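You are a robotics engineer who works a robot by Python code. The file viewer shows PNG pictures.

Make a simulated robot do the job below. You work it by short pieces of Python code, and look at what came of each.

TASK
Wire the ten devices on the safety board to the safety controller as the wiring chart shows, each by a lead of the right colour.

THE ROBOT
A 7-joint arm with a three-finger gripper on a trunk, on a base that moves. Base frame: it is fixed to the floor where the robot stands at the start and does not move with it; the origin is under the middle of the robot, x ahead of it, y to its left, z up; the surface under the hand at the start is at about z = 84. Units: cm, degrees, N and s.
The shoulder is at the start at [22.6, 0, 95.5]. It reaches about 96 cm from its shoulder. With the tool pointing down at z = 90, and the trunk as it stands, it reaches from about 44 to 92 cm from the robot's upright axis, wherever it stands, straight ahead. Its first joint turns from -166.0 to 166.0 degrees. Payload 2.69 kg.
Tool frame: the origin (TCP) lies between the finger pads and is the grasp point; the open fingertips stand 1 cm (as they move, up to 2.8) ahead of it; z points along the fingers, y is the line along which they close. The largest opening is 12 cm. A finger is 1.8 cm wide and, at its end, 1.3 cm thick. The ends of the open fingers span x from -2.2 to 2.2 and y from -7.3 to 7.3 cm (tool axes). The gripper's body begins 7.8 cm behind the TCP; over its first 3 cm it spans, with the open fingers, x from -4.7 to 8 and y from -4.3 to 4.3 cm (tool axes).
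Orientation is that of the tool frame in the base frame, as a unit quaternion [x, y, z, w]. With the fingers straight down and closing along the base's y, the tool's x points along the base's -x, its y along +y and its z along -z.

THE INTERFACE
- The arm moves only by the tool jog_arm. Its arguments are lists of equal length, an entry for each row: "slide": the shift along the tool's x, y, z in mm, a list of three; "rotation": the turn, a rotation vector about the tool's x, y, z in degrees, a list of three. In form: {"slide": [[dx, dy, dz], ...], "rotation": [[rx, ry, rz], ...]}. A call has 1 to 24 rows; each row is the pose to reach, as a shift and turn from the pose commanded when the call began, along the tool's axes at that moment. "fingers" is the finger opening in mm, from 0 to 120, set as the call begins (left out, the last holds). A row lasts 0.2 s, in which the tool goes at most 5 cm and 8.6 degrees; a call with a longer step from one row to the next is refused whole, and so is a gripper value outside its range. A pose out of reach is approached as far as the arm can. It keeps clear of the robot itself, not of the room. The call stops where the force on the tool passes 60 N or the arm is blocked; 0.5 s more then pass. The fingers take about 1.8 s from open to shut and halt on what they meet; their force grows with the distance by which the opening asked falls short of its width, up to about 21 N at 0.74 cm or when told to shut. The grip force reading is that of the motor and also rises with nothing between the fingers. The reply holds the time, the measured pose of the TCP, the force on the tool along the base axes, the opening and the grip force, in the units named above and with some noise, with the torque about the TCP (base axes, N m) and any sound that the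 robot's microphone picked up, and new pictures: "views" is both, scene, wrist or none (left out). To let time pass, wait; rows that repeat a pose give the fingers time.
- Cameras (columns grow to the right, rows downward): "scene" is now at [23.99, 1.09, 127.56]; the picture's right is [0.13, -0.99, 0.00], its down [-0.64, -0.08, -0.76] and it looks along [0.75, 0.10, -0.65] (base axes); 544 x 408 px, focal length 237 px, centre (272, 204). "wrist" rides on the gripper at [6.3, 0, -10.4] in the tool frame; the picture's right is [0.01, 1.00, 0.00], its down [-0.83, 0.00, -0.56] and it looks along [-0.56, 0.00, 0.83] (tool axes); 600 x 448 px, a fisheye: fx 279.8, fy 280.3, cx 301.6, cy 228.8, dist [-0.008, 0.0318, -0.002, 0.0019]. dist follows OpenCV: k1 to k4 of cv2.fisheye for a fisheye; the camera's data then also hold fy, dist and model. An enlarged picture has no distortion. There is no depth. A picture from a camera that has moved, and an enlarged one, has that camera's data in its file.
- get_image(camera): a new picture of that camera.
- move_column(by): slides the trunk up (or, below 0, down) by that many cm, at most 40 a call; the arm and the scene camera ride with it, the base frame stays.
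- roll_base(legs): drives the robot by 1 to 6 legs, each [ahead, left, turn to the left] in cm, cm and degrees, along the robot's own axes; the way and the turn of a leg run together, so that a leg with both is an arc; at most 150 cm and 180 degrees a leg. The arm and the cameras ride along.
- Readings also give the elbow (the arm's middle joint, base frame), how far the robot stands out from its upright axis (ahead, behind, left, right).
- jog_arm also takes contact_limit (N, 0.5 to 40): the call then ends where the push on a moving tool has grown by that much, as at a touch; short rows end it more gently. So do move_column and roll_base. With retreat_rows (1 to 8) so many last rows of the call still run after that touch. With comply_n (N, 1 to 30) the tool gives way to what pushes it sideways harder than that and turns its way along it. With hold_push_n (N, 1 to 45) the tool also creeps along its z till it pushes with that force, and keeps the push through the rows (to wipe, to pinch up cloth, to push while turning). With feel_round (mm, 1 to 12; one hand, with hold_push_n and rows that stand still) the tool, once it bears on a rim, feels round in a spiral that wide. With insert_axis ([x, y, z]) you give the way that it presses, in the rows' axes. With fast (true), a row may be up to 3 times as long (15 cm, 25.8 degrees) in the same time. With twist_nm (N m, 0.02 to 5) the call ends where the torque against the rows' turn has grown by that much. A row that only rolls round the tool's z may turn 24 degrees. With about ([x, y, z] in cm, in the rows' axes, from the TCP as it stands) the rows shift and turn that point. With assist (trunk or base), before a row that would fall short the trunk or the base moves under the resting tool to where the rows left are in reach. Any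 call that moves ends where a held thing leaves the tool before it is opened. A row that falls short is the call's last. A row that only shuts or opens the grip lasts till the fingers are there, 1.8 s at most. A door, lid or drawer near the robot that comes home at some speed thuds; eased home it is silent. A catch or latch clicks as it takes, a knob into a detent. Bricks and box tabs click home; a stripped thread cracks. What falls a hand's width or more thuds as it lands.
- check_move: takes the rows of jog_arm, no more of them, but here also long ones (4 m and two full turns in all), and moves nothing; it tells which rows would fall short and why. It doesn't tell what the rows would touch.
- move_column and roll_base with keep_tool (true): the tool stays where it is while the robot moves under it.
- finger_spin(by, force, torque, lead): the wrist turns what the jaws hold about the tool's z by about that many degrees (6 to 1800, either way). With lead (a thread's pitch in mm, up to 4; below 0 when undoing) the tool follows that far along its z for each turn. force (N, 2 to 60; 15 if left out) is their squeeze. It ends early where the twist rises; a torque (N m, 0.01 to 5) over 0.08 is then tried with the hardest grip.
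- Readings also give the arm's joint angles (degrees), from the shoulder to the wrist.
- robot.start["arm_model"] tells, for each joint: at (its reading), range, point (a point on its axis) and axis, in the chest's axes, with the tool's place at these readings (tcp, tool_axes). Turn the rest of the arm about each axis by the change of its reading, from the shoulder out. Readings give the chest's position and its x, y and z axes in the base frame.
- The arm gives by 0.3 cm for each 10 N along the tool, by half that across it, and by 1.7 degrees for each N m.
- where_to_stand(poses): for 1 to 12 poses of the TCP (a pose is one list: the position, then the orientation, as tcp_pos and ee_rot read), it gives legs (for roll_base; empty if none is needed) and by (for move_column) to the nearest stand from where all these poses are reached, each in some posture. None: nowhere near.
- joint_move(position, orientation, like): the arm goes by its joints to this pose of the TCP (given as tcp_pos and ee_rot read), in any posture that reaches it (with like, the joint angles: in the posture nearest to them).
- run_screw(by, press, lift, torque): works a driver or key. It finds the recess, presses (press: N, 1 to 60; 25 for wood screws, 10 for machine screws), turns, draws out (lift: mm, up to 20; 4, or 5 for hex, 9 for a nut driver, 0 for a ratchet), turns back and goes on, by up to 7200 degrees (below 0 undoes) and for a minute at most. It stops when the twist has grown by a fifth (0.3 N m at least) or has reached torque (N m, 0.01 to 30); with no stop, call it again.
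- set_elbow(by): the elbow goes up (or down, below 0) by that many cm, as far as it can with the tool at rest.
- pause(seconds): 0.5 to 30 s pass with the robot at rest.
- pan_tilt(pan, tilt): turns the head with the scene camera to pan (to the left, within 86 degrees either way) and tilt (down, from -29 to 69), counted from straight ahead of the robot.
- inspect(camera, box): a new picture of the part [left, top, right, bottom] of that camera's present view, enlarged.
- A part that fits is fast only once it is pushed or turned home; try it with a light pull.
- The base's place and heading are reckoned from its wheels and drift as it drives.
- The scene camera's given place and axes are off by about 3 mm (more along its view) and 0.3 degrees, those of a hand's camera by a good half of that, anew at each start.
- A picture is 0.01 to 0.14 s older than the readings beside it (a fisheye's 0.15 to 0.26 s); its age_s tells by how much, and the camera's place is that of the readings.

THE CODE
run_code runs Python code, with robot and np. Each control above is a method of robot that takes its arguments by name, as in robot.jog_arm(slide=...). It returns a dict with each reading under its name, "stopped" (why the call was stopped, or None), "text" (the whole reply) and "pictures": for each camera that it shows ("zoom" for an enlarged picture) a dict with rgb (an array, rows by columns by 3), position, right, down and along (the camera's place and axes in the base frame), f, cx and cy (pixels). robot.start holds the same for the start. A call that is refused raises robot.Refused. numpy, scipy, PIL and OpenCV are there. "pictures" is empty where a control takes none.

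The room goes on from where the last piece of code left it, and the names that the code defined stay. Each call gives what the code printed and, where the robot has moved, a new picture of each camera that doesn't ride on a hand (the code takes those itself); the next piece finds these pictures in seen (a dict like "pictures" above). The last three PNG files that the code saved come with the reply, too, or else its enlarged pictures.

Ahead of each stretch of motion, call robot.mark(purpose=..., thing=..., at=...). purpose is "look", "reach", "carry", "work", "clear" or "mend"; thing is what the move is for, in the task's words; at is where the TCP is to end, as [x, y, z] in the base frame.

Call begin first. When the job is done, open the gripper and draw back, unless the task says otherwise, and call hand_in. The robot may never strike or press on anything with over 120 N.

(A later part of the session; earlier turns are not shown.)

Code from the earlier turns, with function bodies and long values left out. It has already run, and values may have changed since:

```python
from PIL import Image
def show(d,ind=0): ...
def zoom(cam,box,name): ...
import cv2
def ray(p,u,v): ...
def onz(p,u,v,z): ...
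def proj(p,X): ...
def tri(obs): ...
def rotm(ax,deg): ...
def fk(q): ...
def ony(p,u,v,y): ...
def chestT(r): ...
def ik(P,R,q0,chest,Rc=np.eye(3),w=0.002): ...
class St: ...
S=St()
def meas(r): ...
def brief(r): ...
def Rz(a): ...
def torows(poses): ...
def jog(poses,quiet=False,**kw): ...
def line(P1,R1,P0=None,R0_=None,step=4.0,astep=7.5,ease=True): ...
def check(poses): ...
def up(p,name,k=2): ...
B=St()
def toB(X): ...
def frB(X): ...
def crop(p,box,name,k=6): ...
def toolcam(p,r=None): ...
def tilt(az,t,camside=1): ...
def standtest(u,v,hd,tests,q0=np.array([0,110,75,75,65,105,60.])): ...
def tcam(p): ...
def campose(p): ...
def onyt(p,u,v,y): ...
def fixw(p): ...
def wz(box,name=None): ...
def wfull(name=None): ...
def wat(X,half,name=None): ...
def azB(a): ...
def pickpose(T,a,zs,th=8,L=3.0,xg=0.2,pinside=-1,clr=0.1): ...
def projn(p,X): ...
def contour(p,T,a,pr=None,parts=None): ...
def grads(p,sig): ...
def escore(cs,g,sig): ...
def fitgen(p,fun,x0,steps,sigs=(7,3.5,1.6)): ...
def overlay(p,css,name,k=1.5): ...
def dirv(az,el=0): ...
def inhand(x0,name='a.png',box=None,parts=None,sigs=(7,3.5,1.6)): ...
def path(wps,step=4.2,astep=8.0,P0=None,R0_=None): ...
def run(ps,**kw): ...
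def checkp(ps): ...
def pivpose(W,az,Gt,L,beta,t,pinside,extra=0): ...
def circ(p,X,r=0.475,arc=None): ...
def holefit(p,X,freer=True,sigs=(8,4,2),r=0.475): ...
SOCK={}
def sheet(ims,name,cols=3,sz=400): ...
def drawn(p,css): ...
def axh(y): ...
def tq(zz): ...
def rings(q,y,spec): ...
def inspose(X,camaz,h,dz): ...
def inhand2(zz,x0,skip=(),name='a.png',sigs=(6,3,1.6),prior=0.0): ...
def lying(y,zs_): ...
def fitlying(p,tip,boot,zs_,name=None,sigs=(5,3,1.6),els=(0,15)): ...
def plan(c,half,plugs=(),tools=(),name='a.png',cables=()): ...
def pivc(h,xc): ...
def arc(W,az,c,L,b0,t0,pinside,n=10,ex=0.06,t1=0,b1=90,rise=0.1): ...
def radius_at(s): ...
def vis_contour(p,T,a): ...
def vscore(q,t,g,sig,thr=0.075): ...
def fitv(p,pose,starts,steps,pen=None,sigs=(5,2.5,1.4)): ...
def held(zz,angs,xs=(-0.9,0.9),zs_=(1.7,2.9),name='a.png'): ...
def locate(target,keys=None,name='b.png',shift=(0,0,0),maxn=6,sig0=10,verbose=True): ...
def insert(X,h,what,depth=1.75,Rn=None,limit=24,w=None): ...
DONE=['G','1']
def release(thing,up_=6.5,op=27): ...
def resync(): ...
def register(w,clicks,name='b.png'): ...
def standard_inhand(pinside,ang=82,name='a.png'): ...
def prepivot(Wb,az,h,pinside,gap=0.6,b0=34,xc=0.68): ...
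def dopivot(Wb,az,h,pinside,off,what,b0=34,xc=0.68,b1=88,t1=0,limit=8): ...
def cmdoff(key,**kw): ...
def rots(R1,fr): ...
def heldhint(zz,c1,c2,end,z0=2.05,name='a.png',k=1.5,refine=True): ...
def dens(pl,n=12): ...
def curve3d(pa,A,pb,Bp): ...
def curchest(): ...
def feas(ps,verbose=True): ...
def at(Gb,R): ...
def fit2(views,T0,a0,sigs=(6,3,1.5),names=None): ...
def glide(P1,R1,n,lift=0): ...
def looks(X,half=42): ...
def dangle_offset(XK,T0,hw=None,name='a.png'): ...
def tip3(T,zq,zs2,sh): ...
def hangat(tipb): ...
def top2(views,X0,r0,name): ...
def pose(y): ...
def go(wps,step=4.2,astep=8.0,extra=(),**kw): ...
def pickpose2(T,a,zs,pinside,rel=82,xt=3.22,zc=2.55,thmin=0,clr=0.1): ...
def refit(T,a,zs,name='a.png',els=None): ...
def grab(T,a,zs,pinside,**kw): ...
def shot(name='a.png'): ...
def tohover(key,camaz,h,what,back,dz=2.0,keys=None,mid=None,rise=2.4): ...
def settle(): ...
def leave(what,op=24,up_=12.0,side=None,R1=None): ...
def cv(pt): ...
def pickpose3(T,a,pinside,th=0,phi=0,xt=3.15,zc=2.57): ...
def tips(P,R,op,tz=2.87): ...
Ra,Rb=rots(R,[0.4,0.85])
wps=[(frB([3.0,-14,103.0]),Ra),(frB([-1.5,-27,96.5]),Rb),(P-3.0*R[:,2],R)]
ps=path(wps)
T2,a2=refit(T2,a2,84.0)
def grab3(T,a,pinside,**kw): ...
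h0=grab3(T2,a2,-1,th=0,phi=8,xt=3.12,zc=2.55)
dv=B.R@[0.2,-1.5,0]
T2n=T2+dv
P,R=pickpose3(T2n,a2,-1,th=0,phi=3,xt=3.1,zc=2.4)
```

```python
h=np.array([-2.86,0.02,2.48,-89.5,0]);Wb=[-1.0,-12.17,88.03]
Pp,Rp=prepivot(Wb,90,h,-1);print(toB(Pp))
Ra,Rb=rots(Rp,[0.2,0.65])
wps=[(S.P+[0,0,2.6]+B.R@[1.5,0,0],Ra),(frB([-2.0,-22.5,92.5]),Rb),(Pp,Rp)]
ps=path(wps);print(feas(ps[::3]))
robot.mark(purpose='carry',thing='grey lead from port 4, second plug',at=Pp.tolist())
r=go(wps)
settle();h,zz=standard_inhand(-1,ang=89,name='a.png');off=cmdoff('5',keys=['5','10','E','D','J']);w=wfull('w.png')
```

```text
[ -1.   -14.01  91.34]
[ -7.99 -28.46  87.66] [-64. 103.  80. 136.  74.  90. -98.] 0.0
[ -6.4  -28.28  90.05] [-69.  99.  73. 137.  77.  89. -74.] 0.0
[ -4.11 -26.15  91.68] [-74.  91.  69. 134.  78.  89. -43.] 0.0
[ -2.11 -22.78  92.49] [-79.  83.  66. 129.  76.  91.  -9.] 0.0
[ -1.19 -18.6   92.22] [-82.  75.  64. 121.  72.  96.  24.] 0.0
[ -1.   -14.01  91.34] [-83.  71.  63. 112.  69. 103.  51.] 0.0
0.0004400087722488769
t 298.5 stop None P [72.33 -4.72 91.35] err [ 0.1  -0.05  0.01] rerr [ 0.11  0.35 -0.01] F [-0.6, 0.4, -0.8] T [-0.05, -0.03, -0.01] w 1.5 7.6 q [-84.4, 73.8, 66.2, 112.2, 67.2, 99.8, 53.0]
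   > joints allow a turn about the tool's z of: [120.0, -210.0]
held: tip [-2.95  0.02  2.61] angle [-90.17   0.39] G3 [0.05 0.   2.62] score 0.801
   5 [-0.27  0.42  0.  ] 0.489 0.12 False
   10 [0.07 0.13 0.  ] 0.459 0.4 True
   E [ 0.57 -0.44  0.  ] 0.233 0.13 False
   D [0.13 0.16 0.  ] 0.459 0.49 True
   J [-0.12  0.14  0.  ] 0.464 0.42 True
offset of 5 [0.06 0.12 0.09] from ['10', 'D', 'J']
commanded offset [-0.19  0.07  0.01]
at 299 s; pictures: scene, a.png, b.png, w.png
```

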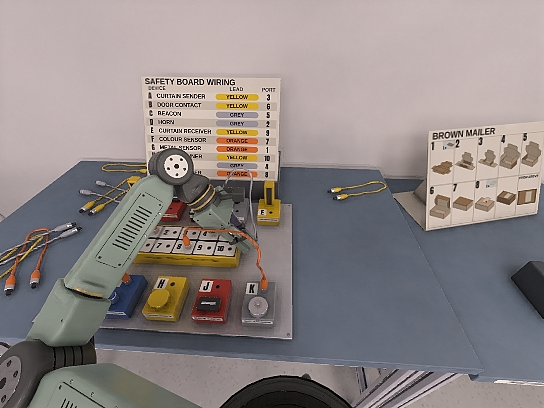

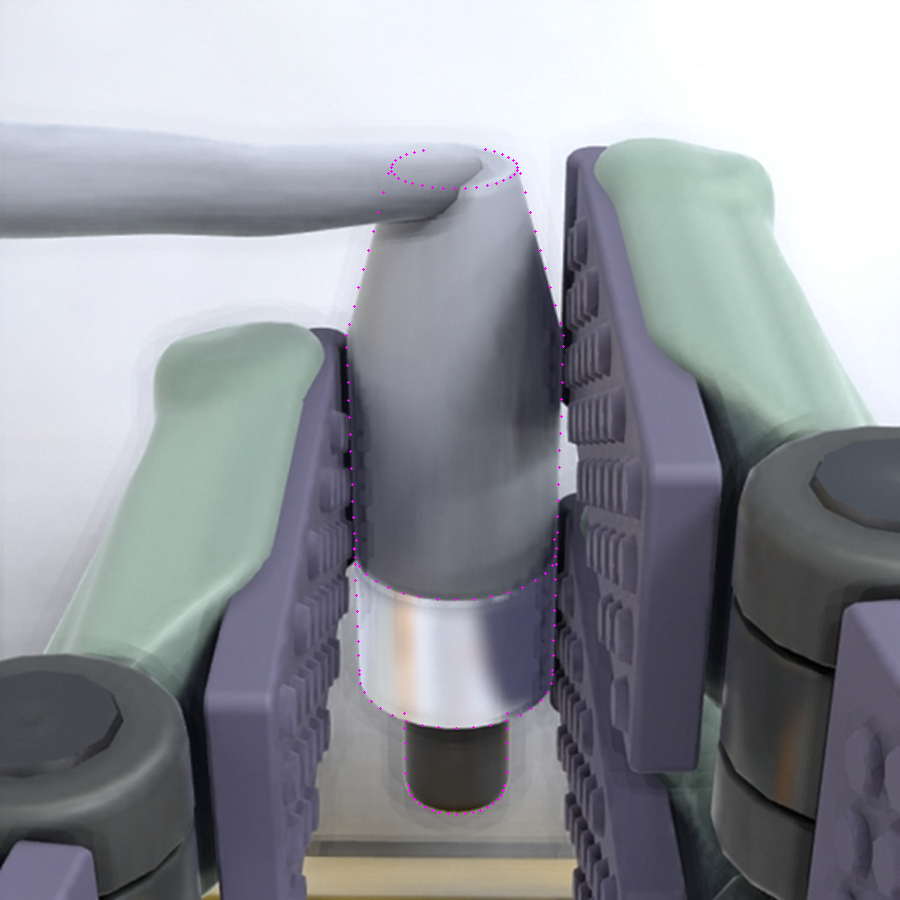

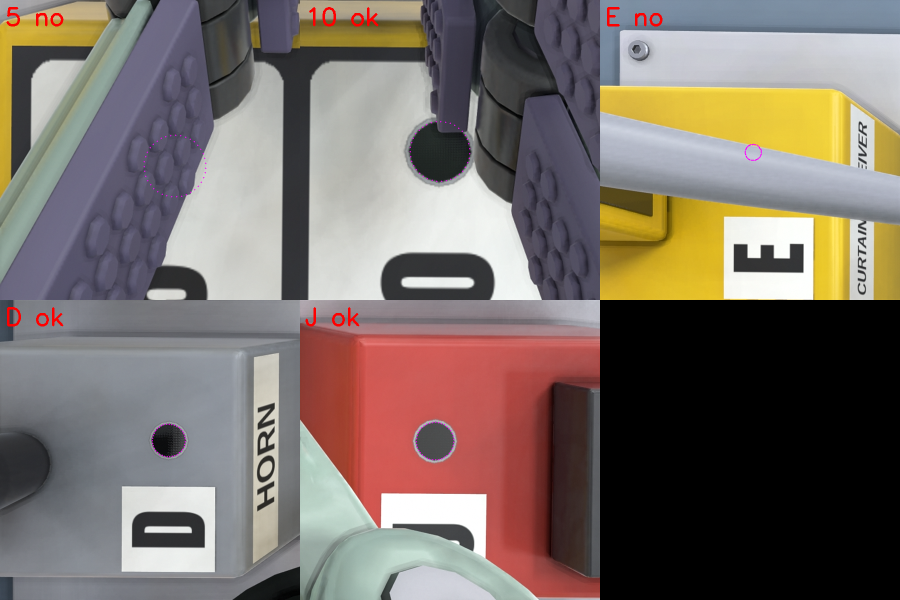

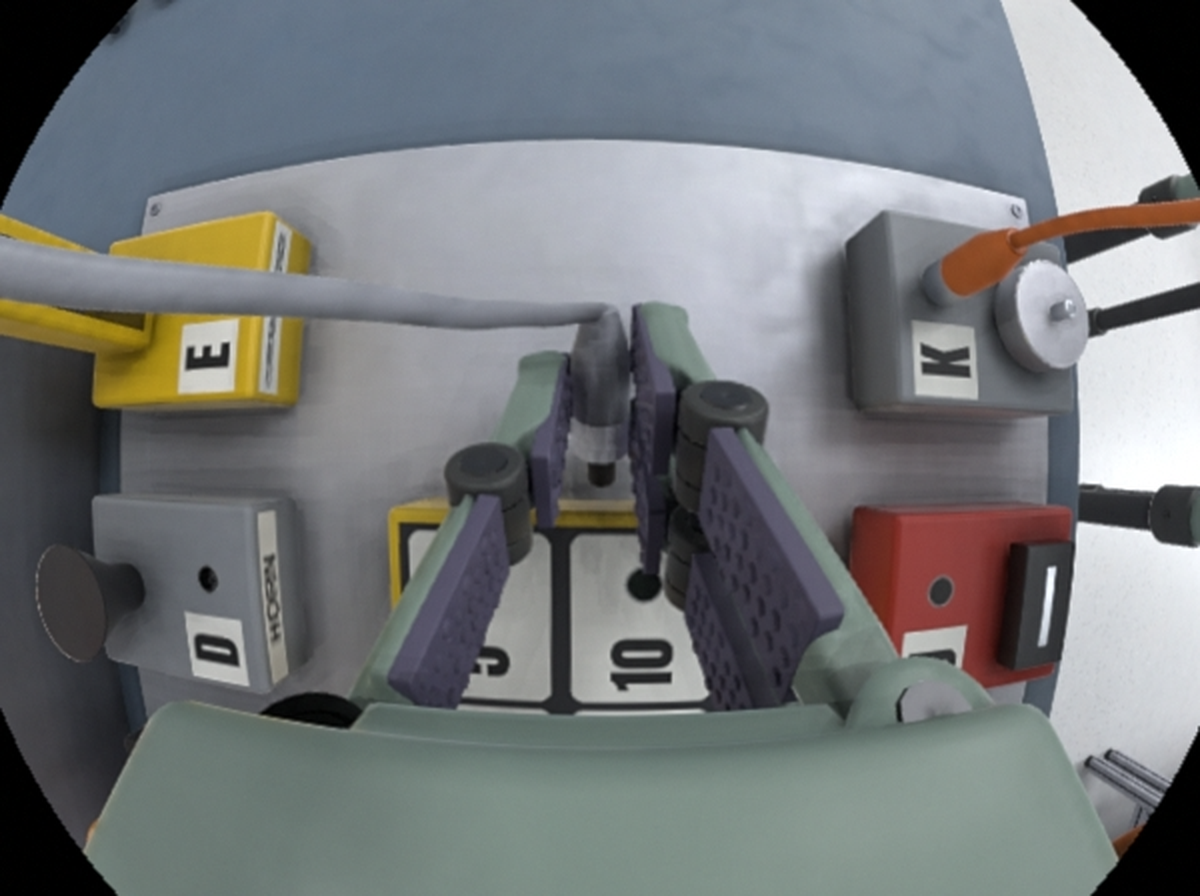

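```python
print({k:v for k,v in S.last.items() if 'elbow' in k}, toB(np.array([v for k,v in S.last.items() if 'elbow' in k][0])))
h=np.array([-2.9,0.02,2.52,-90,0])
r=dopivot(Wb,90,h,-1,off,'grey lead from port 4, second plug',b1=84)
settle();zz=shot('a.png');w=wfull('w.png');print(toB(np.array(S.last['elbow'])))
```

```text
{'elbow': [46.99, 24.83, 94.6]} [-31.13  10.48  94.6 ]
t 302.0 stop None P [72.17 -4.   92.69] err [ 0.01 -0.01 -0.14] rerr [ 0.16 -0.01 -0.11] F [-0.3, -1.0, -0.1] T [-0.05, -0.01, -0.02] w 1.45 6.9 q [-79.9, 100.1, 74.8, 119.2, 73.6, 98.2, 44.0]
   > joints allow a turn about the tool's z of: [130.0, -100.0]
[-28.09  10.03 110.52]
at 302 s; pictures: scene, a.png, w.png
```

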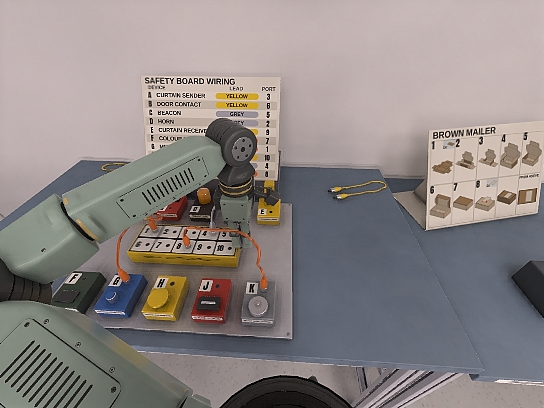

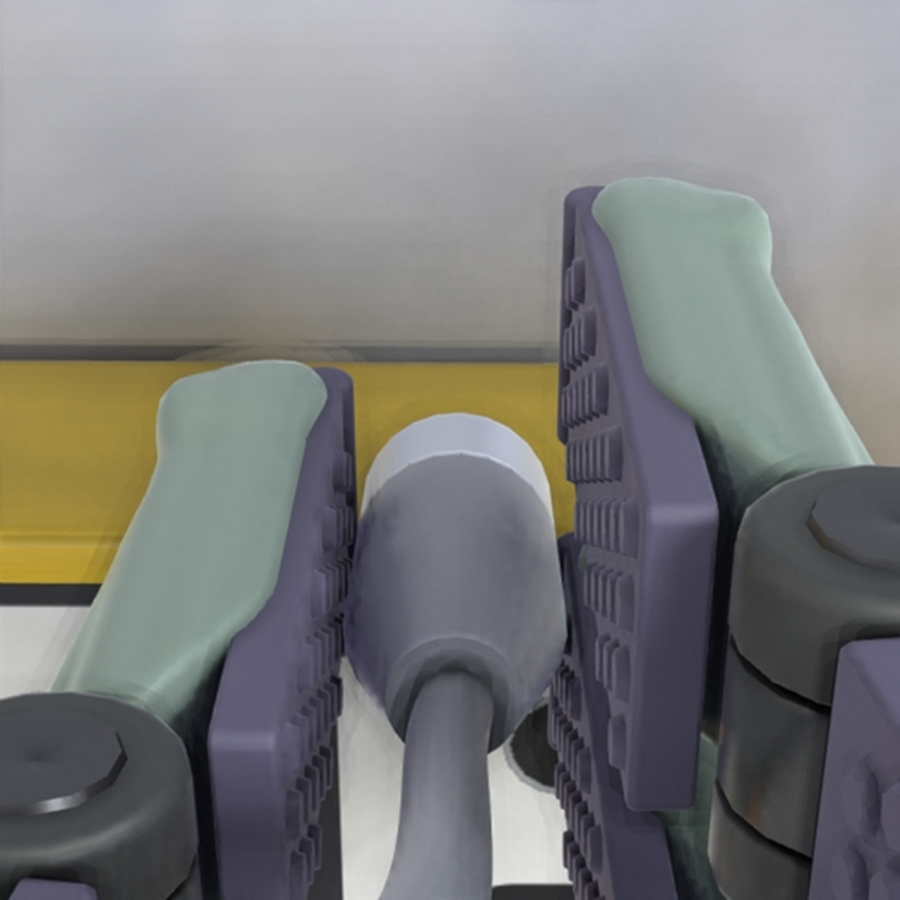

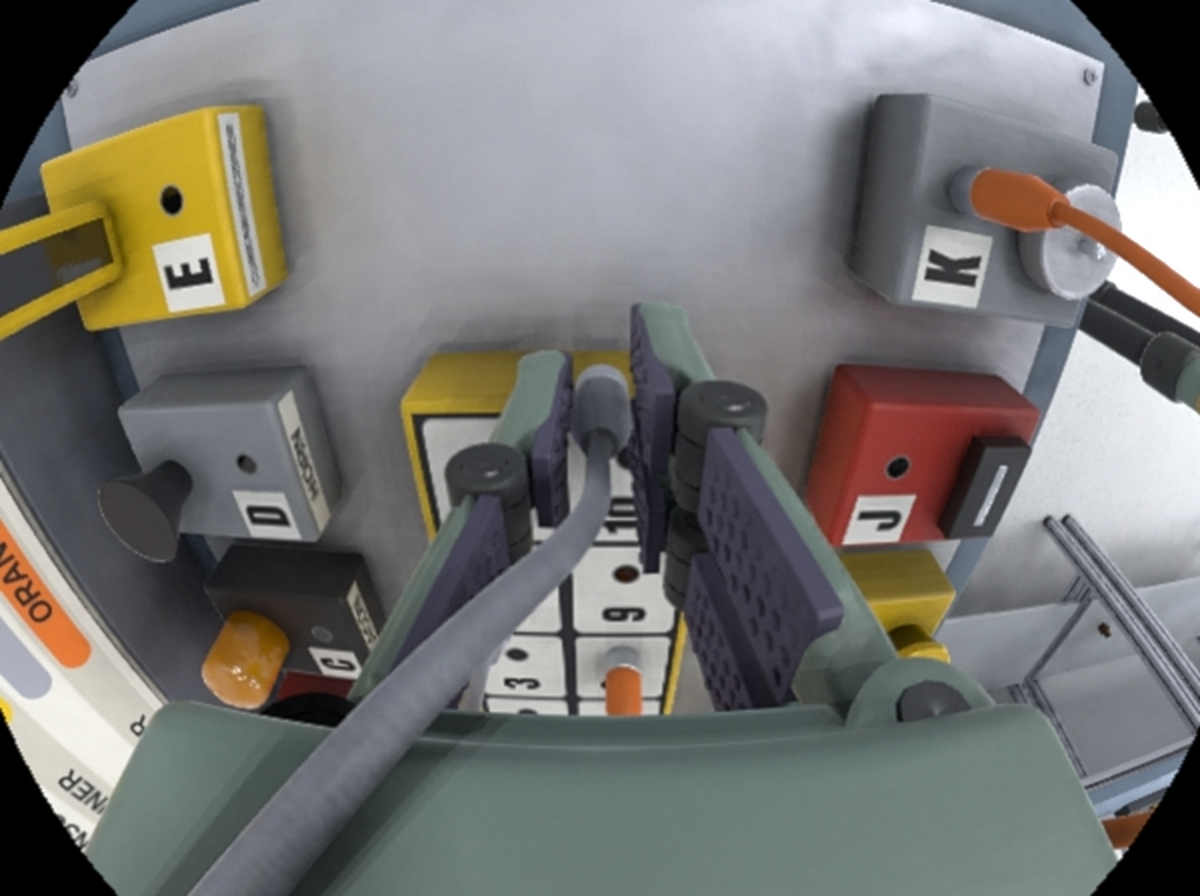

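```python
h=heldhint(zz,413,452,635,z0=1.75,name='c.png')
for caz in (350,330):
    P1,R1=inspose(frB(SOCK['J']),caz,h,2.0)
    wps=[(S.P+B.R@[0,-0.2,2.4],S.R),(frB([-6,-11.5,95.3]),rots(R1,[0.6])[0]),(P1,R1)]
    ps=path(wps);print(caz,checkp(ps+[inspose(frB(SOCK['J']),caz,h,-2),(P1+[0,0,9],tilt(caz,-5,1))]));feas(ps[::3]+[ps[-1]])
    tips(*inspose(frB(SOCK['J']),caz,h,-1.1),2.2)
print([toB(onz(w,x/2,y/2,zq)).round(1) for x,y,zq in[(940,535,88),(965,437,88),(985,437,89.3),(1030,447,89.3)]])
sz=zoom('scene',[170,160,300,290],'s.png')
```

```text
hint fit [ -0.26   0.02   1.76 -10.1    0.  ] [ 0.37 -0.49  0.12  0.08]
held: tip [-0.85  0.01  4.84] angle [-9.75 -0.02] G3 [-0.34  0.01  1.88]
350 every row is in reach
[ -1.18 -13.52  94.85] [-80. 101.  73. 118.  71. 100.  44.] 0.0
[ -2.69 -12.93  95.29] [-85. 103.  71. 121.  69.  96.  23.] 0.0
[ -5.66 -11.64  95.3 ] [-93. 104.  70. 127.  68.  91.   3.] 0.0
[ -9.42 -10.25  95.11] [-103.  105.   67.  134.   67.   87.  -18.] 0.0
[-11.78  -9.44  94.91] [-109.  105.   66.  138.   67.   86.  -27.] 0.0
single [[-12.05, -8.63, 88.83], [-11.99, -8.29, 88.83], [-11.76, -7.01, 88.83], [-10.3, -8.94, 89.13], [-10.24, -8.59, 89.13], [-10.01, -7.31, 89.13]]
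pair [[-13.57, -9.89, 88.61], [-13.63, -10.23, 88.61], [-13.86, -11.51, 88.61], [-9.3, -10.64, 89.35], [-9.36, -10.98, 89.35], [-9.59, -12.26, 89.35]]
330 every row is in reach
[ -1.18 -13.51  94.72] [-80. 101.  73. 118.  72. 100.  44.] 0.0
[ -3.27 -12.67  95.29] [-86. 102.  71. 122.  69.  96.  26.] 0.0
[ -7.19 -11.05  95.26] [-96. 102.  68. 129.  67.  92.   7.] 0.0
[-11.78  -9.44  94.91] [-108.  101.   65.  136.   66.   89.   -7.] 0.0
[-11.78  -9.44  94.91] [-108.  101.   65.  136.   66.   89.   -7.] 0.0
single [[-11.75, -8.6, 88.83], [-11.58, -8.29, 88.83], [-10.93, -7.17, 88.83], [-10.22, -9.48, 89.13], [-10.04, -9.18, 89.13], [-9.39, -8.05, 89.13]]
pair [[-13.61, -9.25, 88.61], [-13.79, -9.56, 88.61], [-14.44, -10.68, 88.61], [-9.86, -11.42, 89.35], [-10.03, -11.72, 89.35], [-10.68, -12.85, 89.35]]
[array([-15.5,  -5.7,  88. ]), array([-14.7, -10.5,  88. ]), array([-14.5, -11.3,  89.3]), array([-17. , -11. ,  89.3])]
at 302 s; pictures: scene, c.png, s.png
```

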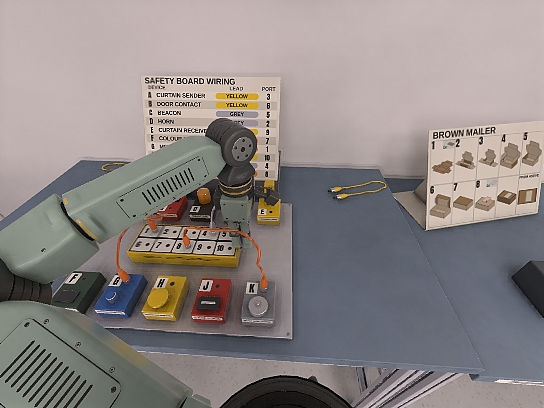

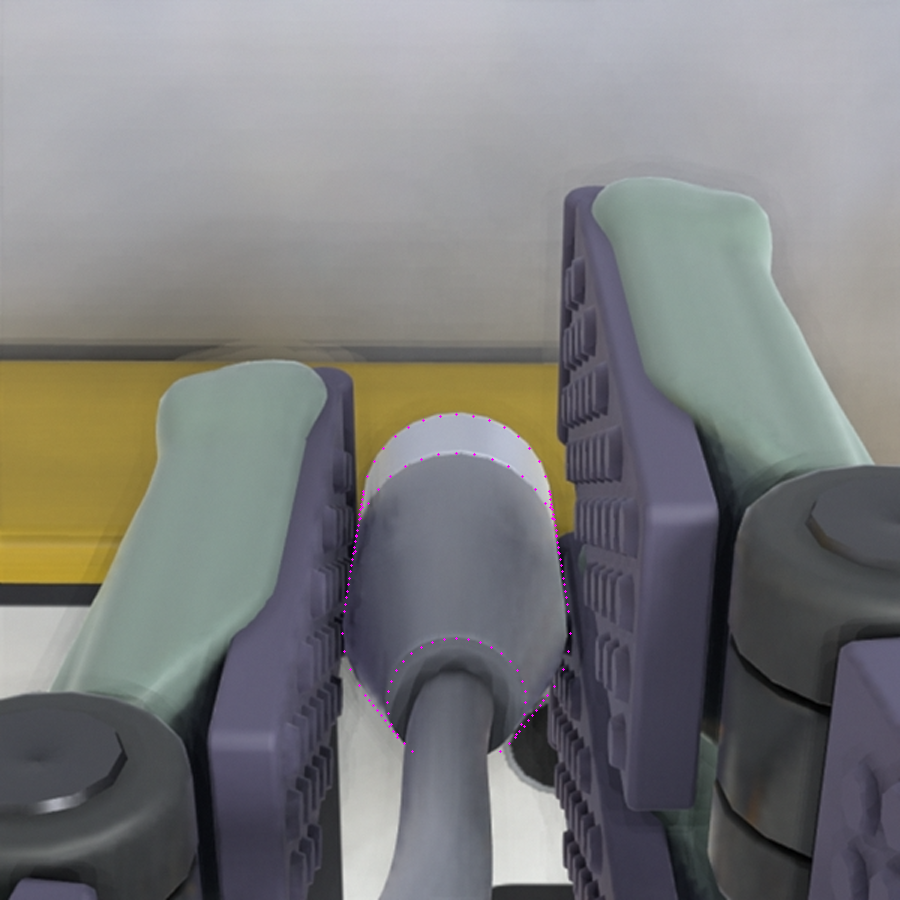

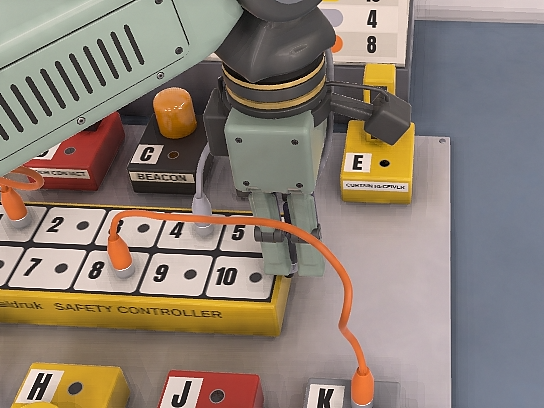

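```python
P1,R1=inspose(frB(SOCK['J']),340,h,2.0)
XJ,zz=tohover('J',340,h,'grey lead from port 4, second plug to device J',B.R@[0,-1,0],keys=['J','10','9','5','H','D'],mid=[(frB([-6,-11.5,95.3]),rots(R1,[0.45])[0])],rise=2.2)
sz=zoom('scene',[130,170,310,305],'s.png')
```

```text
t 305.6 stop None P [62.54  1.7  94.91] err [ 0.09 -0.06  0.  ] rerr [-0.28  0.08 -0.03] F [0.6, -1.0, -0.8] T [-0.01, 0.0, 0.02] w 1.45 20.7 q [-108.8, 103.2, 65.9, 137.1, 65.9, 86.5, -16.7]
   > joints allow a turn about the tool's z of: [190.0, -40.0]
   J [0.08 0.17 0.  ] 0.216 0.23 False
   10 [0.14 0.21 0.  ] 0.462 0.45 True
   9 [0.15 0.17 0.  ] 0.462 0.45 True
   H [0.05 0.18 0.  ] 0.461 0.44 True
offset of J [0.11 0.17 0.03] from ['10', '9', 'H']
at 306 s; pictures: scene, b.png, w.png, s.png
```

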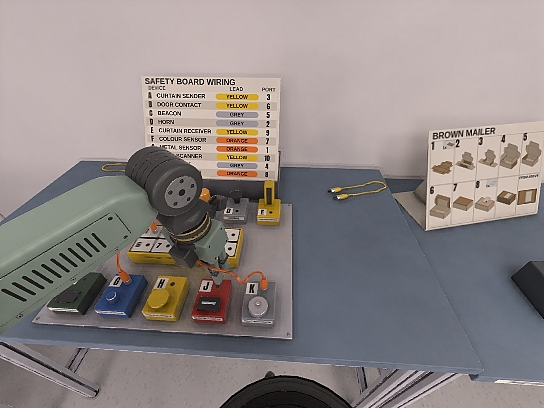

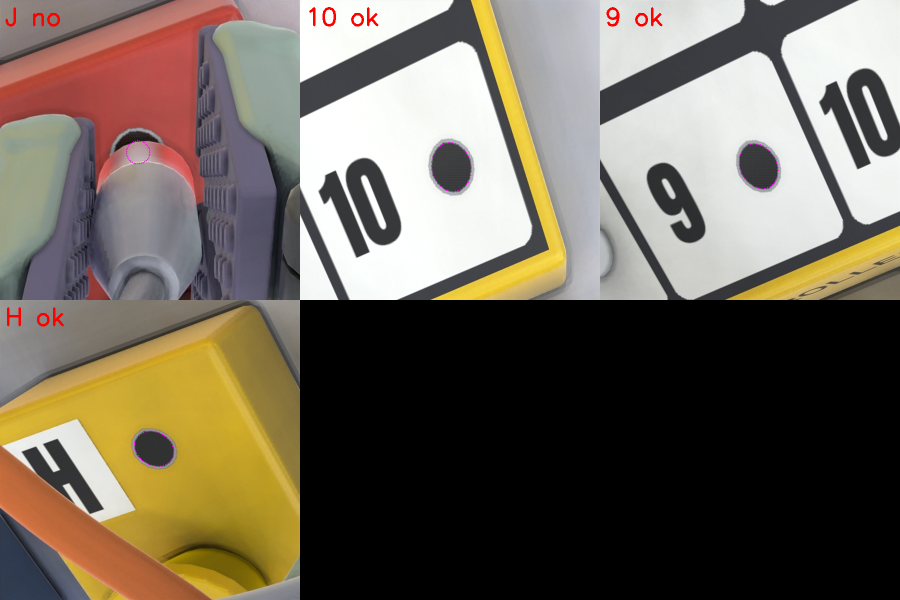

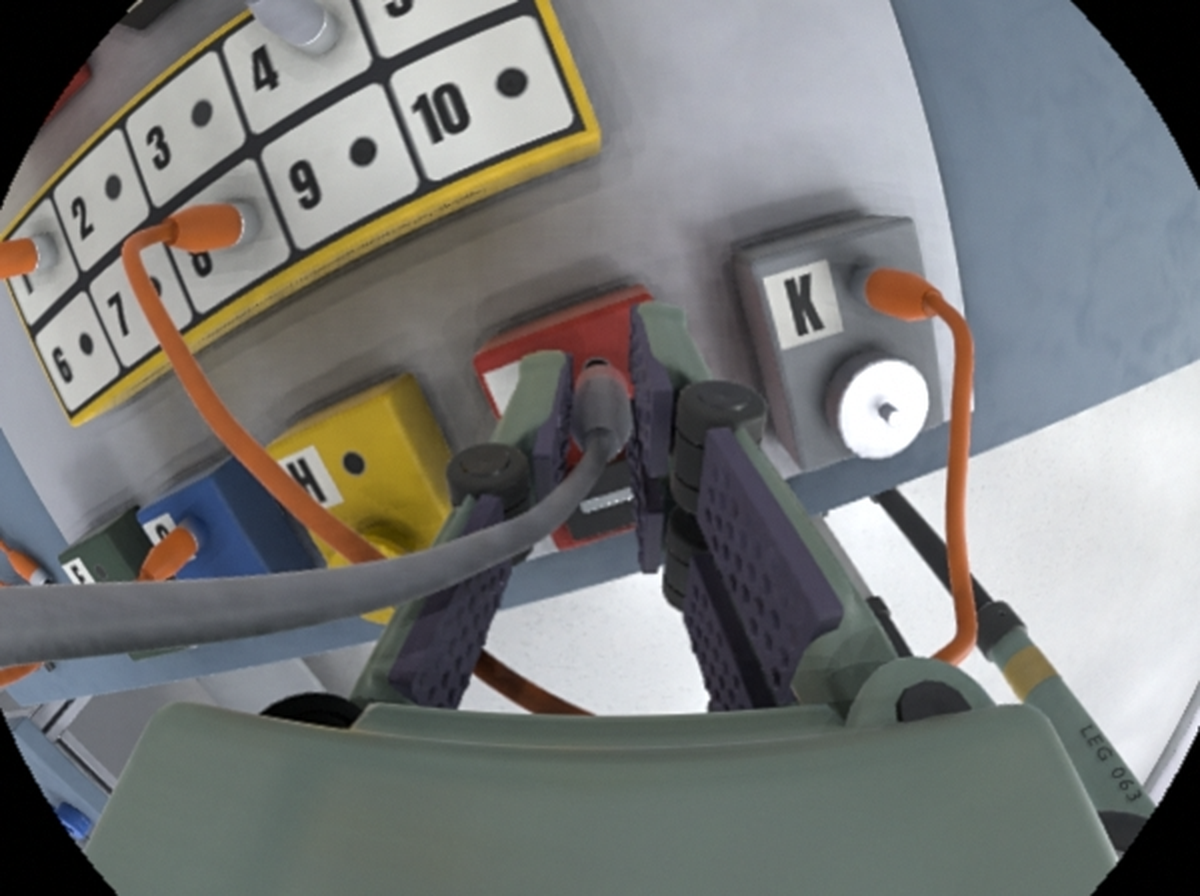

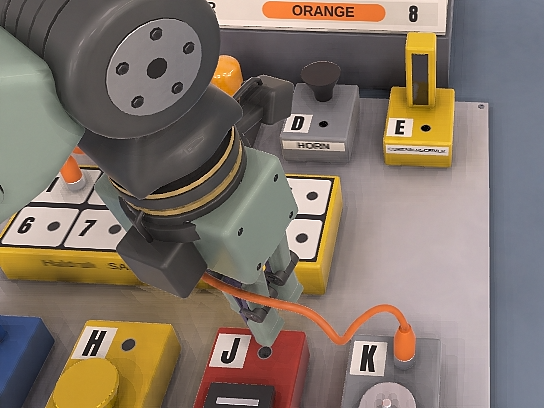

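```python
zz=shot('a.png');h=heldhint(zz,413,452,635,z0=1.8,name=None)
zj=wat(XJ,20);im=Image.fromarray(zj['rgb']).resize((900,900),Image.BICUBIC);im=np.array(im)
Xc=frB(SOCK['J']+[0.02,0.17,0.0])
th=np.linspace(0,2*np.pi,60)
for r_ in(0.46,0.55):
    for q in projn(zj,Xc+np.c_[r_*np.cos(th),r_*np.sin(th),0*th])*1.5: cv2.circle(im,(int(q[0]),int(q[1])),1,(0,255,0),-1)
Image.fromarray(im).save('c.png')
```

```text
hint fit [ -0.29   0.02   1.81 -10.01   0.  ] [ 0.34 -0.45  0.11  0.08]
held: tip [-0.86  0.03  4.93] angle [-9.39  0.3 ] G3 [-0.37  0.01  1.97]
at 306 s; pictures: a.png, c.png
```

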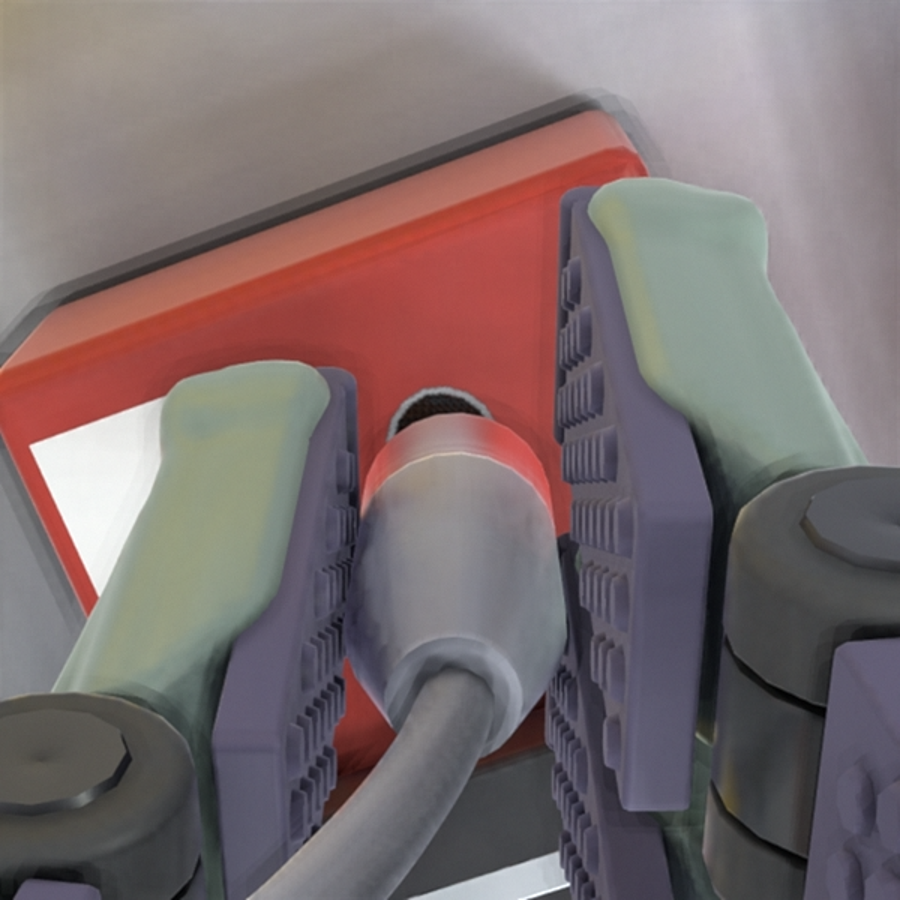

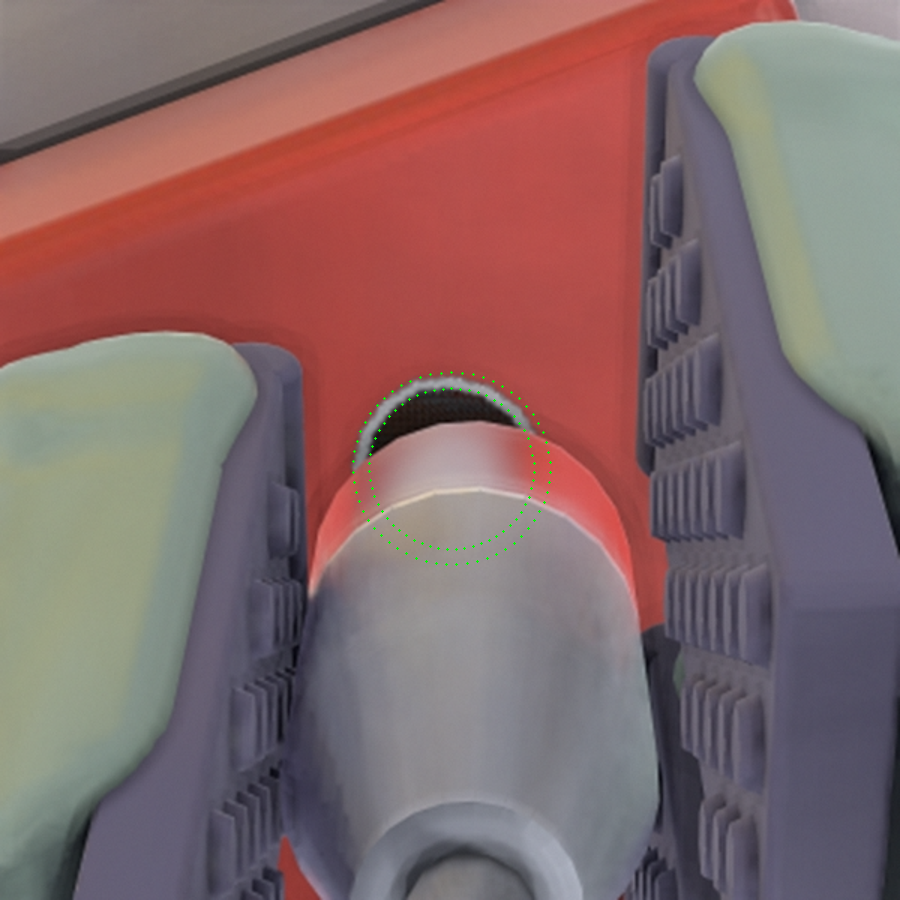

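```python
XJ=frB(SOCK['J']+[0.02,0.2,0.0])
r,snap=insert(XJ,h,'grey lead from port 4, into device J',Rn=inspose(XJ,340,h,0)[1],depth=2.0,limit=28)
settle();brief(S.last);zz=shot('a.png')
```

```text
hole minus tip [-0.3   0.26 -2.05]
t 308.7 stop None P [62.41  2.   91.86] err [ 0.19 -0.03  1.  ] rerr [-0.16 -0.11 -0.02] F [-0.8, -1.1, 21.1] T [-0.03, 0.06, 0.0] w 1.45 21.2 q [-109.2, 101.5, 70.9, 139.7, 70.9, 84.2, -17.1]
   > joints allow a turn about the tool's z of: [190.0, -60.0]
   > heard: snap
depth 1.0 SNAP
t 309.2 stop None P [62.41  2.   91.82] err [ 0.19 -0.03  0.96] rerr [-0.16 -0.11 -0.02] F [-0.5, -0.2, 20.1] T [0.01, 0.01, 0.03] w 1.45 20.7 q [-109.3, 101.5, 70.9, 139.7, 70.9, 84.2, -17.1]
   > mean force: [-0.7, -0.65, 19.6]
at 309 s; pictures: scene, a.png
```

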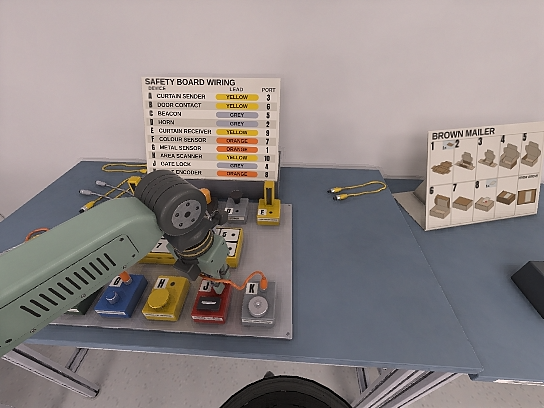

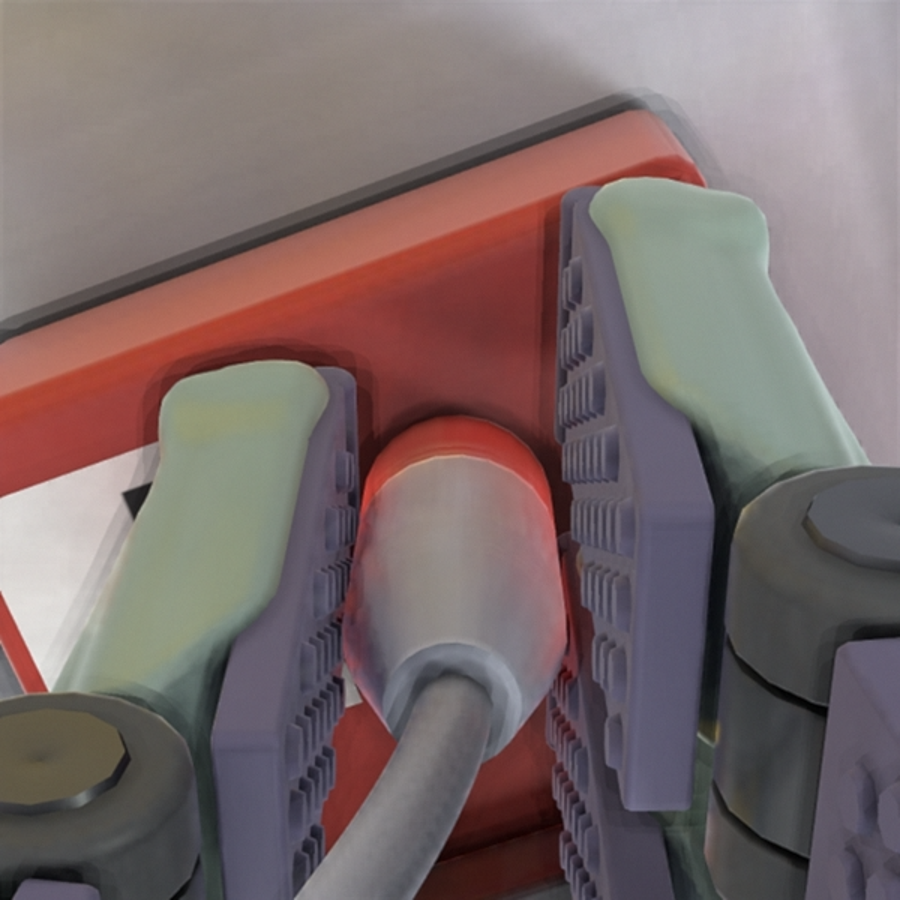

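```python
DONE.append('J')
for k in 'FGHJK': SOCK[k]=SOCK[k]+np.array([-0.12,0,0])
def release(thing,up_=6.5,op=27):
    robot.mark(purpose='clear',thing=thing,at=(S.P+[0,0,up_]).tolist())
    dz=float(np.clip(meas(S.last)[0][2]-S.P[2]+0.05,0.3,1.1))
    return jog([(S.P+[0,0,dz],S.R)],fingers=op,quiet=True)
release('grey lead at J',13,21)
P0=S.P.copy()
ps=path([(P0+3.5*(-S.R[:,2]),S.R),(P0+[0,0,12.5]+B.R@[-1.5,0,0],tilt(340,-9,1))],step=3.5)
print(checkp(ps))
r=jog(ps,contact_limit=7)
settle();w=wfull('w.png');sz=zoom('scene',[130,170,310,305],'s.png')
```

```text
every row is in reach
t 312.9 stop stopped in row 3: the force on the tool changed by as much as was asked; the commanded pose now lies on the row's line, as far along as the tool got P [61.74  2.09 96.6 ] err [0. 0. 0.] rerr [0. 0. 0.] F [2.2, -0.2, -3.2] T [-0.01, 0.08, -0.03] w 2.08 0.0 q [-109.9, 104.1, 62.8, 136.3, 62.8, 88.9, -15.7]
   > joints allow a turn about the tool's z of: [190.0, -30.0]
   > stopped in row 3: the force on the tool changed by as much as was asked; the commanded pose now lies on the row's line, as far along as the tool got
at 313 s; pictures: scene, w.png, s.png
```

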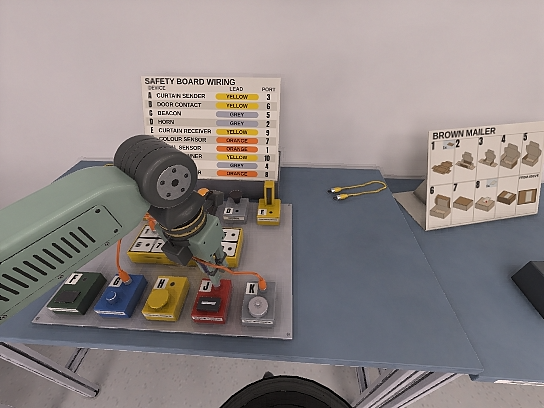

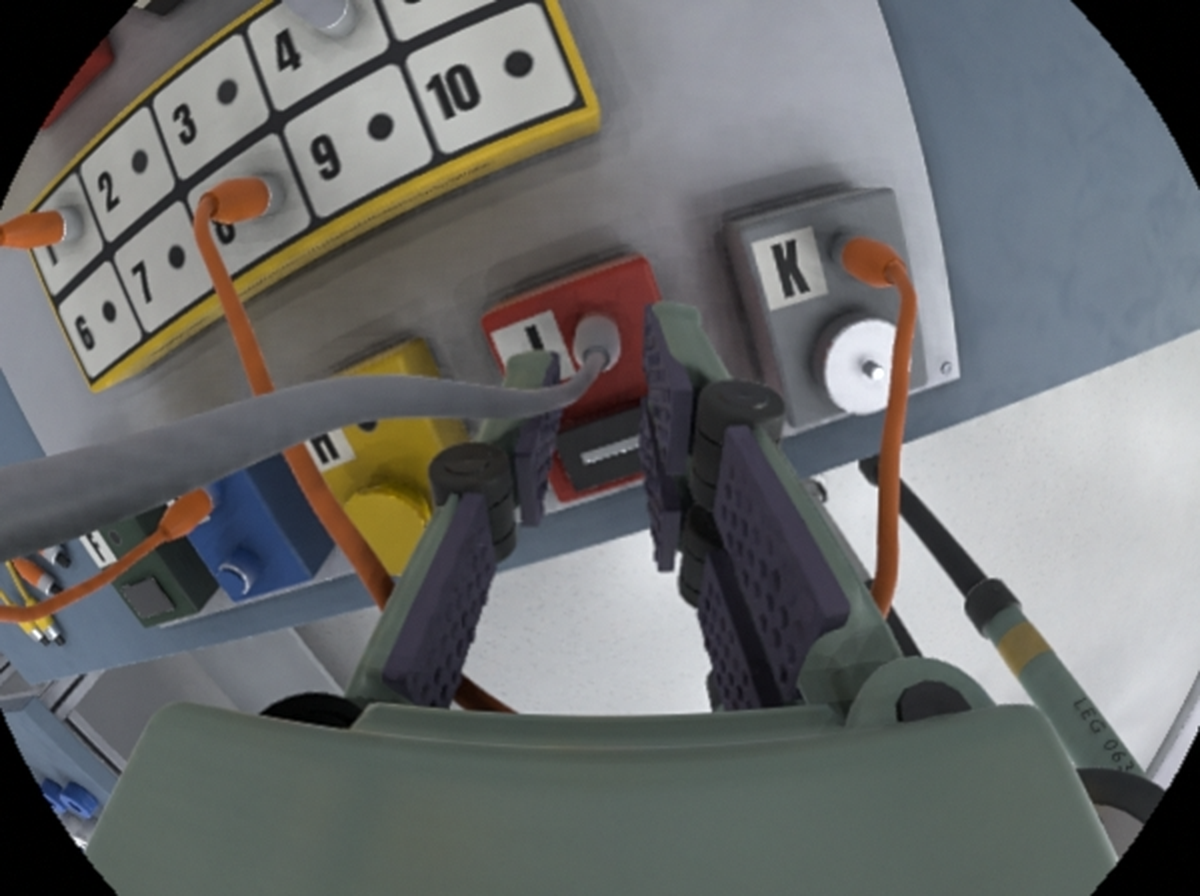

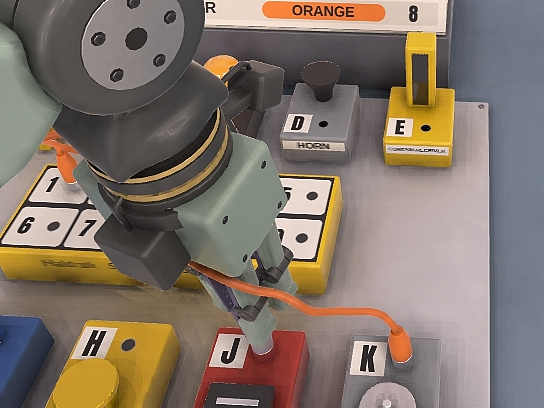

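```python
sz=zoom('scene',[170,235,280,317],'s.png')
z1=wz([170,250,330,410],'a.png');z2=wz([350,230,510,390],'b.png')
print(toB(S.P),B.R.T@np.array(S.last['mean force']))
for n,pt in [('finger base pair -x',[-2.2,4.3,-7.8]),('body corner +y',[-4.7,4.3,-7.8]),('body corner -y',[-4.7,-4.3,-7.8]),('body corner +y hi',[-4.7,4.3,-10.8]),('knuckle',[-2.2,2.4,-1.0]),('tip',[-2.2,2.3,2.85])]:
    X=S.P+S.R@pt;print(n,toB(X),projn(sz,np.array([X]))[0])
```

```text
[-12.54  -9.24  96.6 ] [ 2.61  0.06 -2.52]
finger base pair -x [-17.19 -12.11 103.97] [210.85 145.34]
body corner +y [-19.51 -11.26 103.58] [166.66 215.8 ]
body corner -y [-16.55  -3.18 103.57] [-52.56 123.28]
body corner +y hi [-19.95 -11.09 106.54] [137.33 171.36]
knuckle [-15.55 -10.69  97.25] [213.6  215.03]
tip [-14.95 -10.81  93.45] [235.97 255.85]
at 313 s; pictures: s.png, a.png, b.png
```

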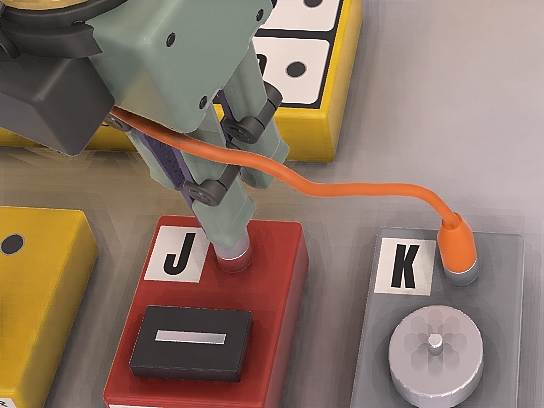

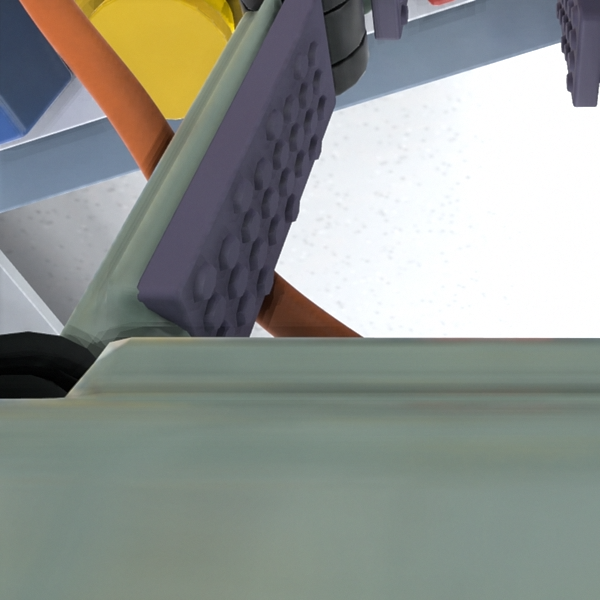

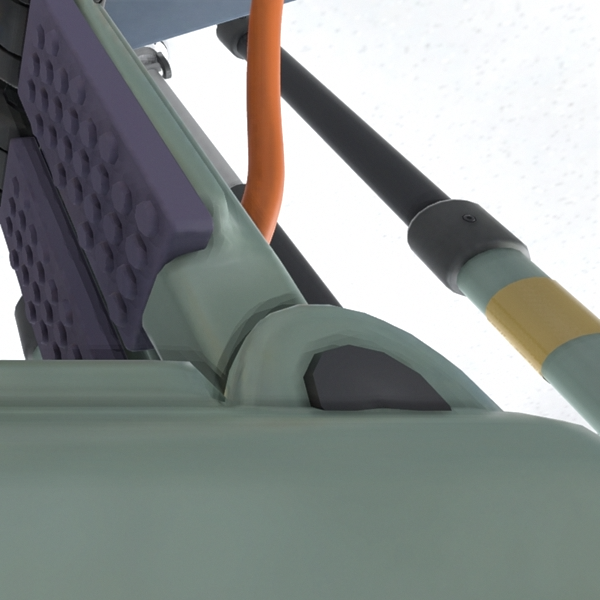

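```python
resync()
P0=S.P.copy();P1=P0+B.R@[5.5,-2.0,2.0];R1=tilt(340,-4,1)
robot.mark(purpose='clear',thing='grey lead at J: out from under the orange loop',at=P1.tolist())
ps=path([(P0+B.R@[2,-0.7,0.2],S.R),(P1,R1)],step=2.5);print(checkp(ps))
r=jog(ps);settle();brief(S.last)
w=wfull('w.png');sz=zoom('scene',[160,200,300,305],'s.png')
```

```text
every row is in reach
t 315.2 stop None P [66.61 -0.63 99.  ] err [-0.19  0.15  0.25] rerr [-0.09 -0.37  0.19] F [0.2, 0.5, 0.2] T [0.0, -0.02, 0.03] w 2.12 0.1 q [-96.3, 109.5, 66.4, 126.1, 62.0, 92.1, -19.9]
   > joints allow a turn about the tool's z of: [200.0, -10.0]
t 315.8 stop None P [66.59 -0.6  99.02] err [-0.21  0.18  0.27] rerr [-0.09 -0.37  0.19] F [0.0, -0.4, 0.2] T [0.02, 0.02, -0.01] w 2.12 0.1 q [-96.3, 109.5, 66.4, 126.1, 61.9, 92.1, -19.8]
   > mean force: [-0.15, 0.19, -0.06]
at 316 s; pictures: scene, w.png, s.png
```

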